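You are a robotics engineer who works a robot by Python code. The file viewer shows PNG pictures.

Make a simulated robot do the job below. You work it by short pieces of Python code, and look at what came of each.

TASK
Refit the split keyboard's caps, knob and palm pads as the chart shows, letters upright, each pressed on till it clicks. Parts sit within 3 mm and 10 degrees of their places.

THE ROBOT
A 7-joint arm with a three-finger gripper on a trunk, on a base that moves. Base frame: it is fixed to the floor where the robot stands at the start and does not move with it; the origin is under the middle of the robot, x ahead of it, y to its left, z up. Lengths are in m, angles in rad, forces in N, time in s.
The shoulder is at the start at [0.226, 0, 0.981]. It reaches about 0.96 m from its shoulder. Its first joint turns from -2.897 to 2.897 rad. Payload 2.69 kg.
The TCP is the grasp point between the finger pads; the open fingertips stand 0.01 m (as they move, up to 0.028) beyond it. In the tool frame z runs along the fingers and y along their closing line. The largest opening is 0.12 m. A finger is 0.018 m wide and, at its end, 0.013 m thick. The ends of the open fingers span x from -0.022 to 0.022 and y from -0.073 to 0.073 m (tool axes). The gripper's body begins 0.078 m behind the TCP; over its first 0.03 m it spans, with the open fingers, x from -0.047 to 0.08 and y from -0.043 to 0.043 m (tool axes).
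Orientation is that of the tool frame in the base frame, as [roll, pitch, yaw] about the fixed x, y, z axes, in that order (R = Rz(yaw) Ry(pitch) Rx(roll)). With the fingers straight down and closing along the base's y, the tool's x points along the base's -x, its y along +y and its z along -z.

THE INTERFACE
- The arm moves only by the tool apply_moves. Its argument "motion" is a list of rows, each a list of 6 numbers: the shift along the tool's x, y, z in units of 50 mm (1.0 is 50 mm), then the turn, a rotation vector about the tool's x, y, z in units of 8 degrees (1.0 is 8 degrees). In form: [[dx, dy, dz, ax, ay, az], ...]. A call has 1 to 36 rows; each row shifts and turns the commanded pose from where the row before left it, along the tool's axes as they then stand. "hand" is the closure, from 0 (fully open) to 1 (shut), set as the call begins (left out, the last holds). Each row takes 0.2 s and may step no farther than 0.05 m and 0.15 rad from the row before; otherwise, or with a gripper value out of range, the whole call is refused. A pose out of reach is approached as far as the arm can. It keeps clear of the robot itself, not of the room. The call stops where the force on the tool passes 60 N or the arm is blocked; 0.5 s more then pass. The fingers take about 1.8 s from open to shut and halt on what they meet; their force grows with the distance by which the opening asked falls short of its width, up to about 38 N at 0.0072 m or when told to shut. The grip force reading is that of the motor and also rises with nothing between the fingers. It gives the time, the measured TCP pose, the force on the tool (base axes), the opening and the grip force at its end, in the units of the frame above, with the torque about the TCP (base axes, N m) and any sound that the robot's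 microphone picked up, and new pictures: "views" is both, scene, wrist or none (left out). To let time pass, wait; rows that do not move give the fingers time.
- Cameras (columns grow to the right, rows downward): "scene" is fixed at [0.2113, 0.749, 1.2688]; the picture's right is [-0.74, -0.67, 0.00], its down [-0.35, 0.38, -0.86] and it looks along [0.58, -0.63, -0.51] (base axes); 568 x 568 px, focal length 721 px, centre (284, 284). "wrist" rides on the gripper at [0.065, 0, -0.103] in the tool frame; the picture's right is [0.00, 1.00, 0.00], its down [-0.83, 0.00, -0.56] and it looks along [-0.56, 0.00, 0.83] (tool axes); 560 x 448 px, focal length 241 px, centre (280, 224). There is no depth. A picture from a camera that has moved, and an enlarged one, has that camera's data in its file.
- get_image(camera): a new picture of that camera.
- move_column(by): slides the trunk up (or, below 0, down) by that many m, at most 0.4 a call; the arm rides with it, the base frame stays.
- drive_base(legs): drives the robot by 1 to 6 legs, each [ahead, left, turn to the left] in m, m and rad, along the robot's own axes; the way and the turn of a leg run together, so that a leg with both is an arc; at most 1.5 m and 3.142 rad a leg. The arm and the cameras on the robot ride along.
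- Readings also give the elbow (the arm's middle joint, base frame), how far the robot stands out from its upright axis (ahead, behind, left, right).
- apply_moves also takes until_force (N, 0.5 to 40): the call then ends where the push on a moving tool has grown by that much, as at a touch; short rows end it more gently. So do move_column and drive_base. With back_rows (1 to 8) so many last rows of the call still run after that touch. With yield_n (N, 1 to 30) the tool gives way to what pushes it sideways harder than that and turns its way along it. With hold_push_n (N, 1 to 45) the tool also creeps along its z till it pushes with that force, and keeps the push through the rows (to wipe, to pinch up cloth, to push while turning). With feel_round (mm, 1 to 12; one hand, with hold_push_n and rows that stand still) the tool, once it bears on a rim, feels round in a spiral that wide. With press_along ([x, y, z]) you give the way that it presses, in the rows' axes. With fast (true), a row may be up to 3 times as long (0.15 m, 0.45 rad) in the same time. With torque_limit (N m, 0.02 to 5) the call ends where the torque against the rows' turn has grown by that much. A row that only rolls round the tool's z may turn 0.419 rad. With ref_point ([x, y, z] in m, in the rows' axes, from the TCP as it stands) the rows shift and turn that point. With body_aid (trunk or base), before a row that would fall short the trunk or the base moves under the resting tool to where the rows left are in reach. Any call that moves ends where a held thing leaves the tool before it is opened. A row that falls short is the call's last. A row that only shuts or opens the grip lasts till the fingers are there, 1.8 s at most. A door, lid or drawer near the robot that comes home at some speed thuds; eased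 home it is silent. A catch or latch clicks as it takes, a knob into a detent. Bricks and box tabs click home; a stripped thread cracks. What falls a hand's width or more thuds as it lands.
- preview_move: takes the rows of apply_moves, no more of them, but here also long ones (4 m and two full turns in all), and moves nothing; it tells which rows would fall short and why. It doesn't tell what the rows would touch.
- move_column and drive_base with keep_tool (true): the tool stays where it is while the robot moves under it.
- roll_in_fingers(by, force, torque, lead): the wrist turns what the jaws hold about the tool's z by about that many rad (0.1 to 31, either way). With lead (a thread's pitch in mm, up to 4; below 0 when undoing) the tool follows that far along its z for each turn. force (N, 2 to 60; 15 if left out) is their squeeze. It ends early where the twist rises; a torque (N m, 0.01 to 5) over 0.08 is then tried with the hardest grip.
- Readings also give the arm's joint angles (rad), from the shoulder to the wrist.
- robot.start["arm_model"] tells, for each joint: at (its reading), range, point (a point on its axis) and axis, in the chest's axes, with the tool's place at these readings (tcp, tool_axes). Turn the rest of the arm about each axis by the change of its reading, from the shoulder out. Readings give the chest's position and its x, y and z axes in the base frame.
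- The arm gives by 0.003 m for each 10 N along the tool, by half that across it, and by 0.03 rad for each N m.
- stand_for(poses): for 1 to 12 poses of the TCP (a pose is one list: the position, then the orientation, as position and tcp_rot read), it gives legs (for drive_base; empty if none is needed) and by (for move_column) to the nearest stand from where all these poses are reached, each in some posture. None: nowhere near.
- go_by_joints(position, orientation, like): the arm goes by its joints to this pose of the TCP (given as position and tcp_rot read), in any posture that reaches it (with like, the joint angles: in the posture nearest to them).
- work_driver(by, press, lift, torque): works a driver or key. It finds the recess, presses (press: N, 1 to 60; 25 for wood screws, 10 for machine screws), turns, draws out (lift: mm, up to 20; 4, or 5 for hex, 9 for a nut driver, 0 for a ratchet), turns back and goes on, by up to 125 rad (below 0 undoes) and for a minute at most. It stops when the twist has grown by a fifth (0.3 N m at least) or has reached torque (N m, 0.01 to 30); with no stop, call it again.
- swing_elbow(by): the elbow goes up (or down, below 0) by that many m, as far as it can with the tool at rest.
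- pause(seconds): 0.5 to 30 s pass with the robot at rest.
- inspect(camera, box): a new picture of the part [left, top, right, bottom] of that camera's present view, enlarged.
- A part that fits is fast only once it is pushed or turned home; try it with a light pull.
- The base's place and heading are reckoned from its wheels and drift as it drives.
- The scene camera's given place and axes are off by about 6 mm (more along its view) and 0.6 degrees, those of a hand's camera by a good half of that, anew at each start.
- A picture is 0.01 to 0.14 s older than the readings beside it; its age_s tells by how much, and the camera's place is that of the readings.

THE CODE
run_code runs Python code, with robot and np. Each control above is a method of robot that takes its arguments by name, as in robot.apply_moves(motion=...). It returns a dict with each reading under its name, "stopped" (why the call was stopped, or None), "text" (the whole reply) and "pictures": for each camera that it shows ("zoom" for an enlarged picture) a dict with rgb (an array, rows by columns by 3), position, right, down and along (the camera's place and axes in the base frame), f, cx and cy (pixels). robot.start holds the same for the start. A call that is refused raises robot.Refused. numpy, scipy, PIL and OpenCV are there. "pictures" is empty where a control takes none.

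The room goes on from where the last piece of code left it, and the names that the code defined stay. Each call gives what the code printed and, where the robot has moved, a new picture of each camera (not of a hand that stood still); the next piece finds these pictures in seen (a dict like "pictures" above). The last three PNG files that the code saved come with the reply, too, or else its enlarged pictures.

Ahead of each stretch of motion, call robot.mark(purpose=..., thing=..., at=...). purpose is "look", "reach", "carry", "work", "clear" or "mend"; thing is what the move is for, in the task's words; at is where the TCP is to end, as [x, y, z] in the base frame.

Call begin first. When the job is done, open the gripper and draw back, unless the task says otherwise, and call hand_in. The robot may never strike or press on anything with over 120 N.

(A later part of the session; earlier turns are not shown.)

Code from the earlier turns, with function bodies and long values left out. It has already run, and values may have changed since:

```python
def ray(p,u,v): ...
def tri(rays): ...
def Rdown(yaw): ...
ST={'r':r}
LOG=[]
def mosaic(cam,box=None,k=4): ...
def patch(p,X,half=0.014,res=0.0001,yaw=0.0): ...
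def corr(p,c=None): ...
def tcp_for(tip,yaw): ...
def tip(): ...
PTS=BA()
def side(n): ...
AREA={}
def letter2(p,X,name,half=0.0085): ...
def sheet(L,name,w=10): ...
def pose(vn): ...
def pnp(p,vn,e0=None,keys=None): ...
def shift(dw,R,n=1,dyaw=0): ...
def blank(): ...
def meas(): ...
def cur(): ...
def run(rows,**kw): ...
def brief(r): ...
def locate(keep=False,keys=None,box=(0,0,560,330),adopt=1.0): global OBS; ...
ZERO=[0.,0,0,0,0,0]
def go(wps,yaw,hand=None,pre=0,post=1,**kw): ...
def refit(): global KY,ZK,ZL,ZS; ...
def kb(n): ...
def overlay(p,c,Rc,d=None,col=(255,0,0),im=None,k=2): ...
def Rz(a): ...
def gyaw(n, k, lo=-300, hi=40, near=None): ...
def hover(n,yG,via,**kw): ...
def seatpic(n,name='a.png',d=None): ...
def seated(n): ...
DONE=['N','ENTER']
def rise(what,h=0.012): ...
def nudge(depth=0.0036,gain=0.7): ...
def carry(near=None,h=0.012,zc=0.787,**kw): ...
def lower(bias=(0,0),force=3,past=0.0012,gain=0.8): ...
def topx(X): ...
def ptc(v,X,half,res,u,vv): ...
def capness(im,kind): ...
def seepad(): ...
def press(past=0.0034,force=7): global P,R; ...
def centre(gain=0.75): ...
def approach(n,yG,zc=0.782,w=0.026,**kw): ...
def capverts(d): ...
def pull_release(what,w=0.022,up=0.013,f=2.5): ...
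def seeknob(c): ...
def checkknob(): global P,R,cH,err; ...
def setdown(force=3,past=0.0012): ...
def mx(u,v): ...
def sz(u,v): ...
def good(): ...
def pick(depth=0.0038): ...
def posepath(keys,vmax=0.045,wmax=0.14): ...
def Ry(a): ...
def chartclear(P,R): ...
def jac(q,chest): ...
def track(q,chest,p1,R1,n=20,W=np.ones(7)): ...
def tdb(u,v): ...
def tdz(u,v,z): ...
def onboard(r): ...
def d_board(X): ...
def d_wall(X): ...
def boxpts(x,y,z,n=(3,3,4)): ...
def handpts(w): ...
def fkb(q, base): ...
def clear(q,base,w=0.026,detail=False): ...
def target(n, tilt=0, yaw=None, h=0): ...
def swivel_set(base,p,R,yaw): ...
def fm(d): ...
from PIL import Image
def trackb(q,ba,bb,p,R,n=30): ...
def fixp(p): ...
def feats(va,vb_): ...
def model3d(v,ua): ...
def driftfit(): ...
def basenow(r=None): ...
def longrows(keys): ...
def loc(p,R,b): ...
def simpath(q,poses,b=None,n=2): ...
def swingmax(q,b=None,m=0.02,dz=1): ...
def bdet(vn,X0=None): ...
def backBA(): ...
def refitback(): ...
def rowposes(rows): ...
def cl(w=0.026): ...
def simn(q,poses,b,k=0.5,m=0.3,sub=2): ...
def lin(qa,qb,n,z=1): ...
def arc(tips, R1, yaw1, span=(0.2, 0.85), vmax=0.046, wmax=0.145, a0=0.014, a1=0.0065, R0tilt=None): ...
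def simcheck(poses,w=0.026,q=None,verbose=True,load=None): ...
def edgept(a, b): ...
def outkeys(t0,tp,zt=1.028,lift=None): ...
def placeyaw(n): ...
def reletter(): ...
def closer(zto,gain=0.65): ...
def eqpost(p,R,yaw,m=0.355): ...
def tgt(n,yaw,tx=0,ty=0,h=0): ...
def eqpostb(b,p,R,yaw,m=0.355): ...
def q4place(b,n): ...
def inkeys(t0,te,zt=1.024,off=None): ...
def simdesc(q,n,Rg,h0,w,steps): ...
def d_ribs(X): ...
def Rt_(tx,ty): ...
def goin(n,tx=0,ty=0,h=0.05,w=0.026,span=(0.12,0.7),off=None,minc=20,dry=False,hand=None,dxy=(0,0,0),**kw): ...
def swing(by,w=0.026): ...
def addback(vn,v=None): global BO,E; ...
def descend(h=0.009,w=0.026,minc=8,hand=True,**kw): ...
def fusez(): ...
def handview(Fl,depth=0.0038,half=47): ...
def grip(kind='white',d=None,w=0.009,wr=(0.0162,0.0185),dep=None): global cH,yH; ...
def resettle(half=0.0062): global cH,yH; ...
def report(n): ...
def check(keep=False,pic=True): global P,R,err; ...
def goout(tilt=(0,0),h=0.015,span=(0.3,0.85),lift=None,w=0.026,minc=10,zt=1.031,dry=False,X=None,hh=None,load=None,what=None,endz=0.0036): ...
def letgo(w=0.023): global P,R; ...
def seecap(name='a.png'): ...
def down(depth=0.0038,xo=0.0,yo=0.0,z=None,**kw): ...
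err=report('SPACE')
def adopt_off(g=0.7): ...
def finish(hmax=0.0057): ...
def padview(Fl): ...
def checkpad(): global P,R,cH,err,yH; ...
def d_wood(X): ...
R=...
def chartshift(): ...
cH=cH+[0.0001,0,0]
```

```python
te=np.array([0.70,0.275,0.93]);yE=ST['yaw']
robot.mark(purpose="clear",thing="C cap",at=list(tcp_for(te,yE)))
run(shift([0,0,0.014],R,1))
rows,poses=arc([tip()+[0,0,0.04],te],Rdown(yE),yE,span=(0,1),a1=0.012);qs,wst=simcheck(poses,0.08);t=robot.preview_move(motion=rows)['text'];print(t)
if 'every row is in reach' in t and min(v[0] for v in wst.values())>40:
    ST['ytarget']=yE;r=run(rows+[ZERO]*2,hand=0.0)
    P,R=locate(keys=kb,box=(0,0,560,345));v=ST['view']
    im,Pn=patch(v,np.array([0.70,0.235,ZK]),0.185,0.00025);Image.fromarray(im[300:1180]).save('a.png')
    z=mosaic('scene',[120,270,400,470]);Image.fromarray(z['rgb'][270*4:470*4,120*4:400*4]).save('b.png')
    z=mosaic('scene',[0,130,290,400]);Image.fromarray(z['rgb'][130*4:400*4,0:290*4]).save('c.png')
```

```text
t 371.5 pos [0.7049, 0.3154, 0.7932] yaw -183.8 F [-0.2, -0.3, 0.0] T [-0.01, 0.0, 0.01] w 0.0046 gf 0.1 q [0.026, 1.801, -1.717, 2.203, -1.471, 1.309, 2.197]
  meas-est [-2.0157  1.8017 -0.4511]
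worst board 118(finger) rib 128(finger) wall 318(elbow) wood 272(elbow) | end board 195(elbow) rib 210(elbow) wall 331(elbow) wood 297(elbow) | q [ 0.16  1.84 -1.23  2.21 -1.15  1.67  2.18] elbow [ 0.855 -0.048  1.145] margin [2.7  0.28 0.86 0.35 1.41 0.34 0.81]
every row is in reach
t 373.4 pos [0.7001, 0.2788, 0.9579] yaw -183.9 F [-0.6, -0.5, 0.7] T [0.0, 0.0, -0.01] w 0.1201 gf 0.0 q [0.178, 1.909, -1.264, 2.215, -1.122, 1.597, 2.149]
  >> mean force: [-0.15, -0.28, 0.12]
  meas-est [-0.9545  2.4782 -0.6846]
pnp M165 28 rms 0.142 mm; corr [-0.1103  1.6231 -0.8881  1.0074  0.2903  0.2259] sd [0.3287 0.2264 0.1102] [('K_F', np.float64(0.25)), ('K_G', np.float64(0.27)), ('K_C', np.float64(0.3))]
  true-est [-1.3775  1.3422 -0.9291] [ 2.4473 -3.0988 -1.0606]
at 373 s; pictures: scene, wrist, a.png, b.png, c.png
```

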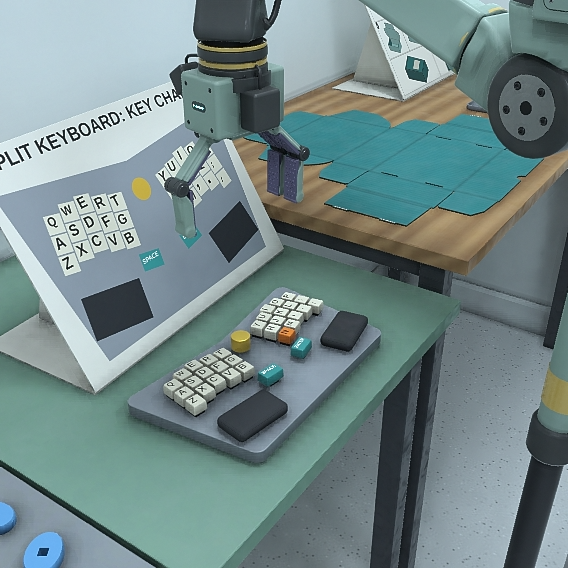

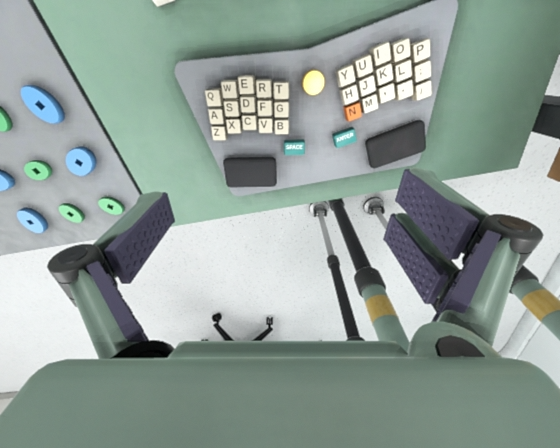

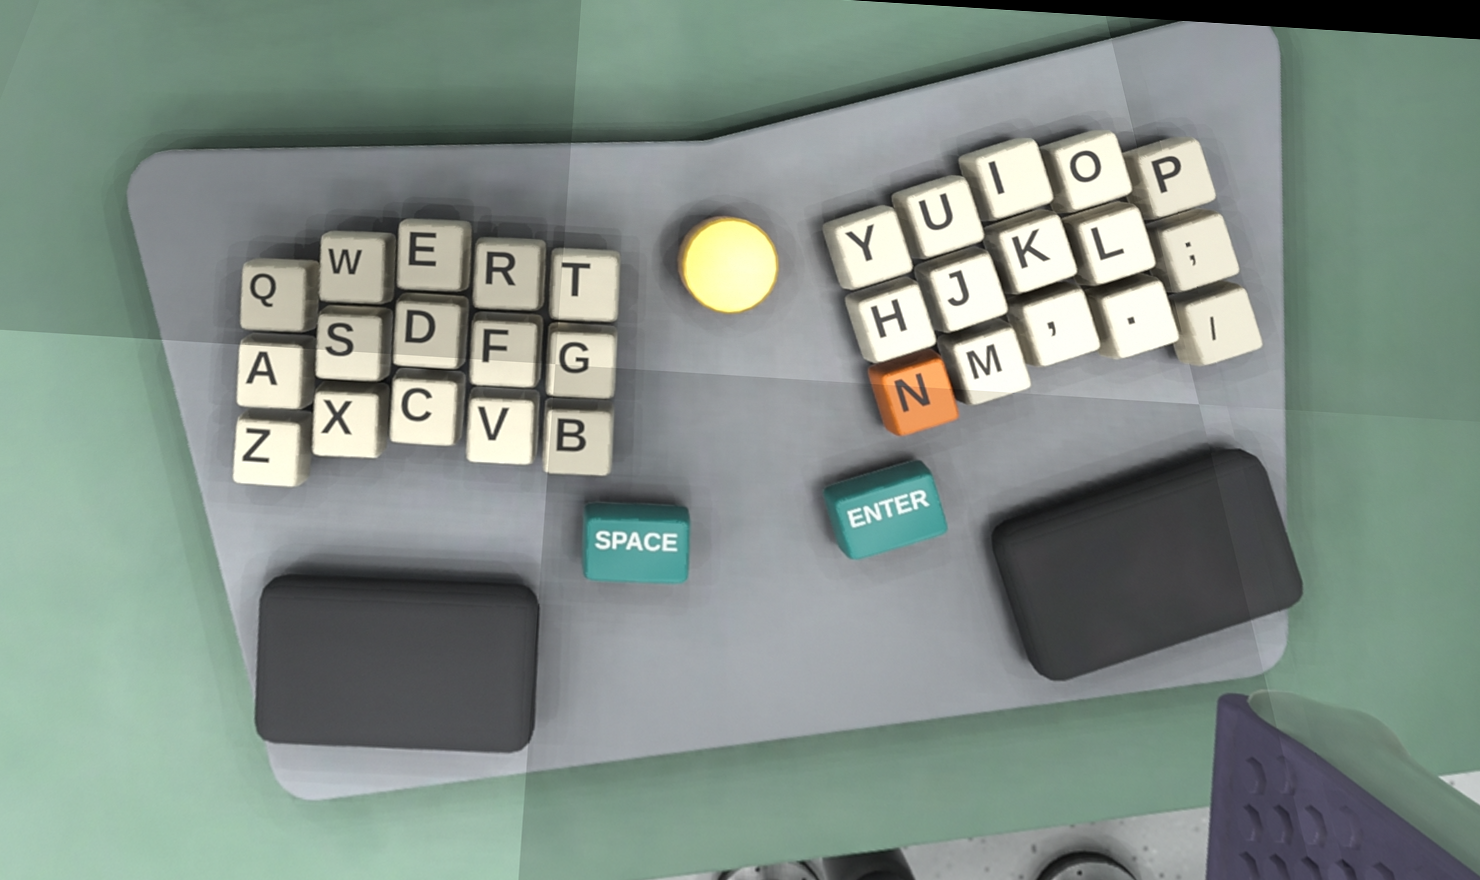

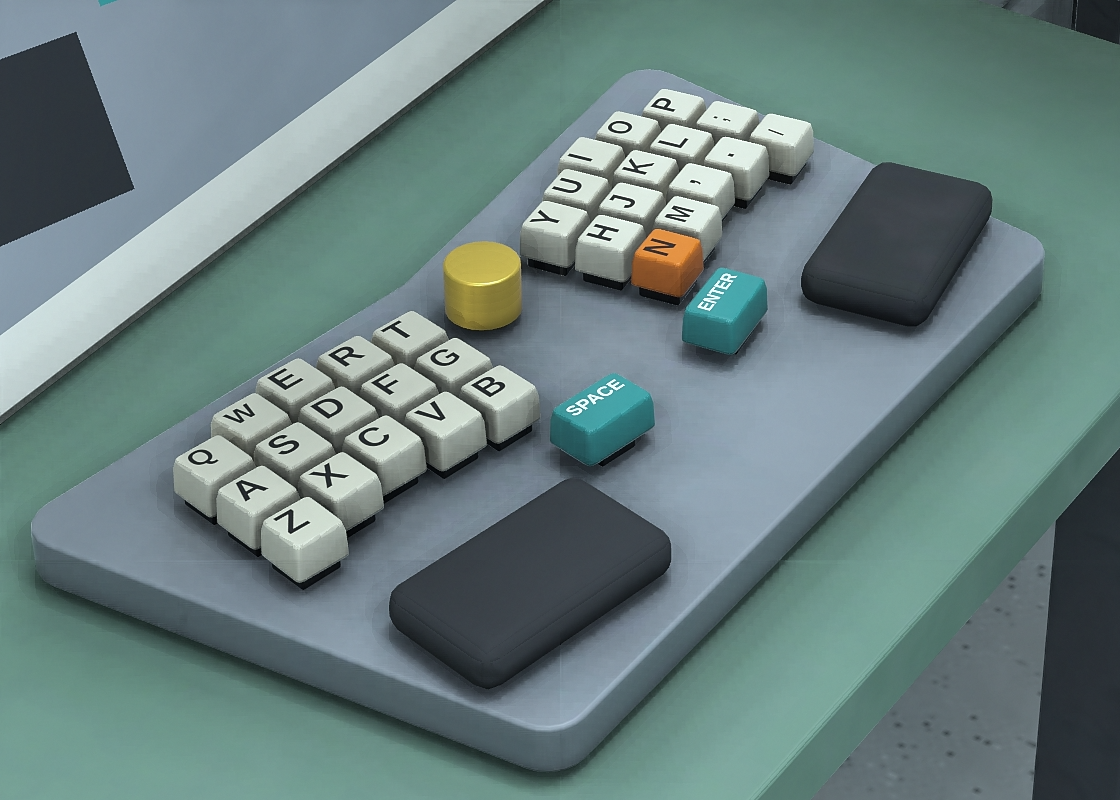

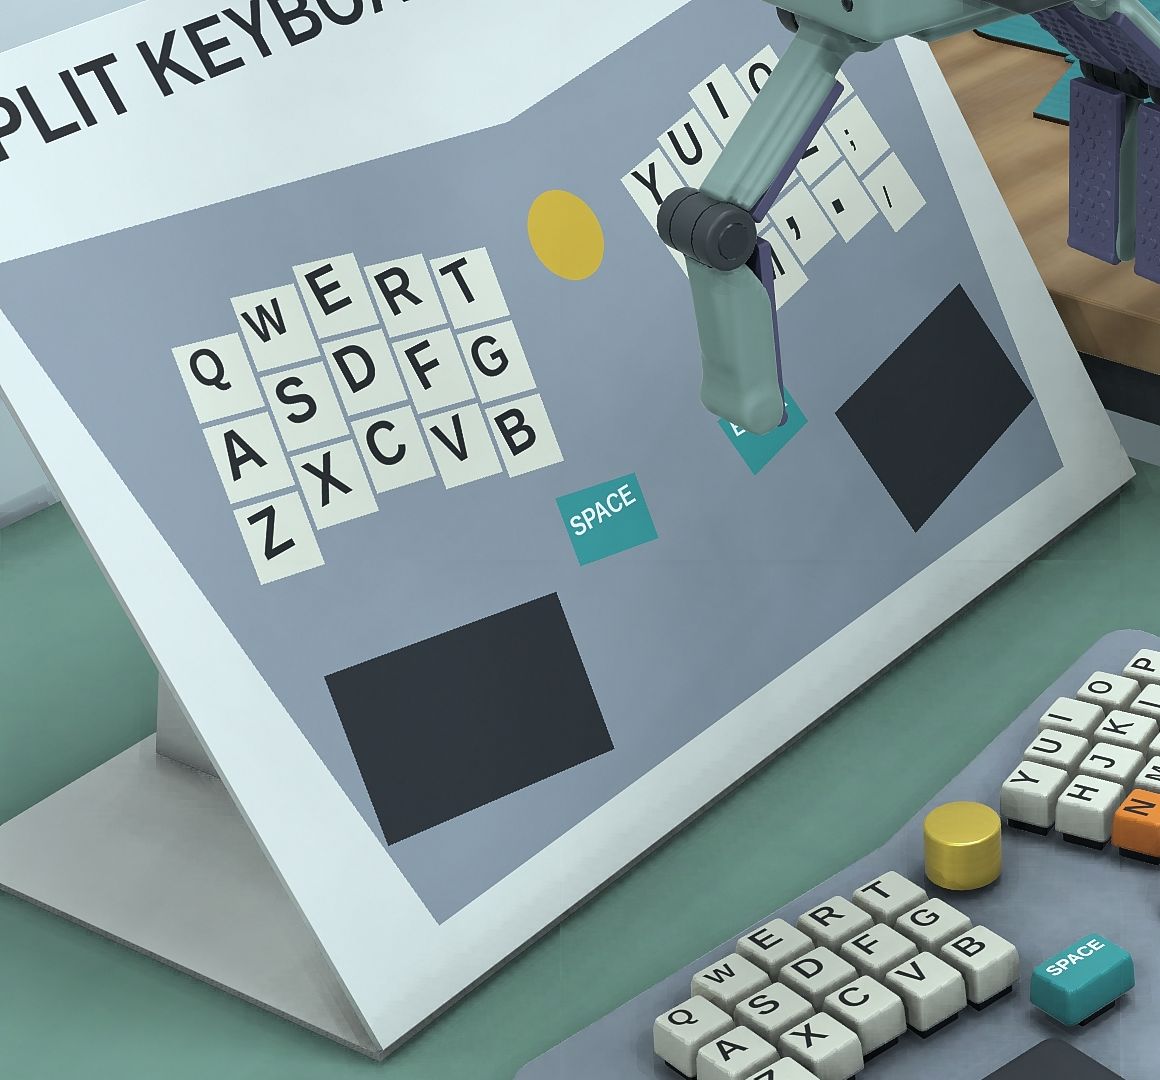

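```python
zs=corr(mosaic('scene',[140,280,350,430],k=6));out={}
for n,X in PTS.items():
    if not kb(n) or n.startswith('st') or n in('K_,','K_.','K_/','K_N'):continue
    us=[]
    for view in (v,zs):
        AREA.pop('tmp',None);us.append(letter2(view,X,'tmp'));a=AREA.pop('tmp',0)
        if a<0.45*AREA[n]:us[-1]=None
    if us[0] is None or us[1] is None:print(n,'not matched');continue
    Y=tri([ray(v,*us[0]),ray(zs,*us[1])])[0];out[n]=(Y-X)*1000
for grp,s in (('QWERT','ASDFGZXCVB'),('YUOP','HJKLM')):
    ref=np.mean([out['L'+k] for k in grp if 'L'+k in out],0)
    print({k:(out['K_'+k]-ref).round(1).tolist() for k in s if 'K_'+k in out})
print(chartshift()[0],chartshift()[2],sum('snap' in l['text'] for l in LOG),sum('pop' in l['text'] for l in LOG),len(DONE),DONE)
print([l['time'] for l in LOG if any(w in l['text'] for w in('thud','crack'))])
```

```text
{'A': [-0.0, 0.0, 0.1], 'S': [0.1, 0.1, 0.0], 'D': [0.2, -0.0, 0.1], 'F': [-0.1, 0.2, 0.1], 'G': [0.1, -0.2, 0.1], 'Z': [0.2, -0.0, -0.0], 'X': [-0.0, -0.0, -0.0], 'C': [0.3, -0.1, 0.0], 'V': [-0.1, -0.1, 0.0], 'B': [0.2, -0.1, 0.0]}
{'H': [-0.1, -0.2, 0.0], 'J': [-0.1, -0.1, 0.0], 'K': [0.1, -0.1, 0.1], 'L': [-0.1, -0.1, -0.1], 'M': [-0.0, -0.1, -0.0]}
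[0.01 0.02] [-0.01 -0.01] 22 1 21 ['N', 'ENTER', 'H', 'M', 'padR', 'K', 'X', 'V', 'knob', 'Z', 'A', 'F', 'S', 'D', 'J', 'G', 'SPACE', 'B', 'padL', 'L', 'C']
[]
at 373 s; pictures: 4590_zoom.png, 4591_zoom.png, 4592_zoom.png
```

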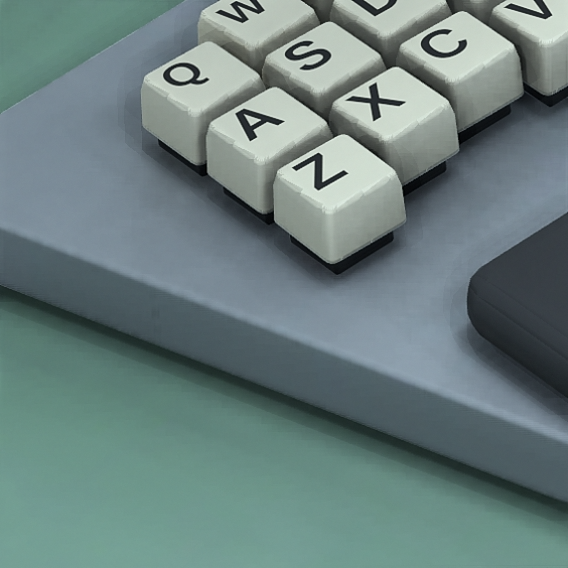

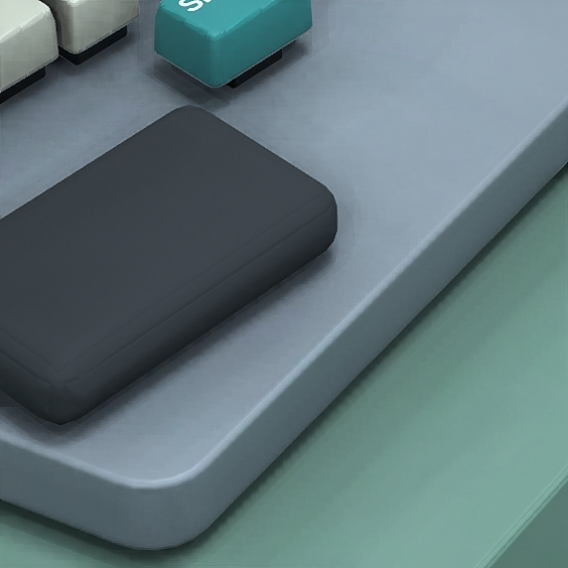

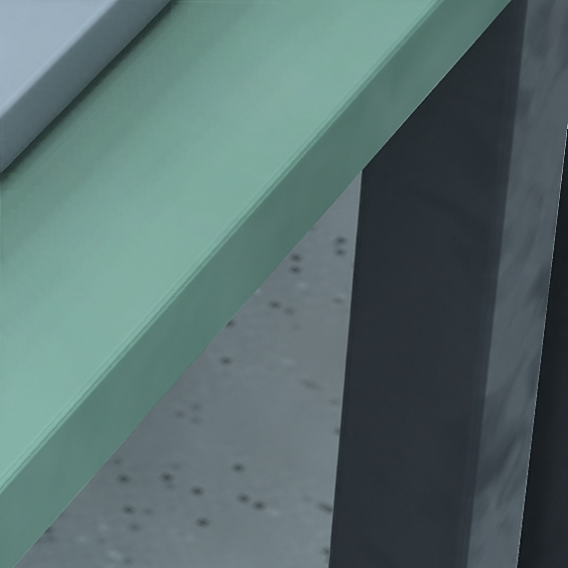

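Request:
hand_in()

```text
Handed in.
```

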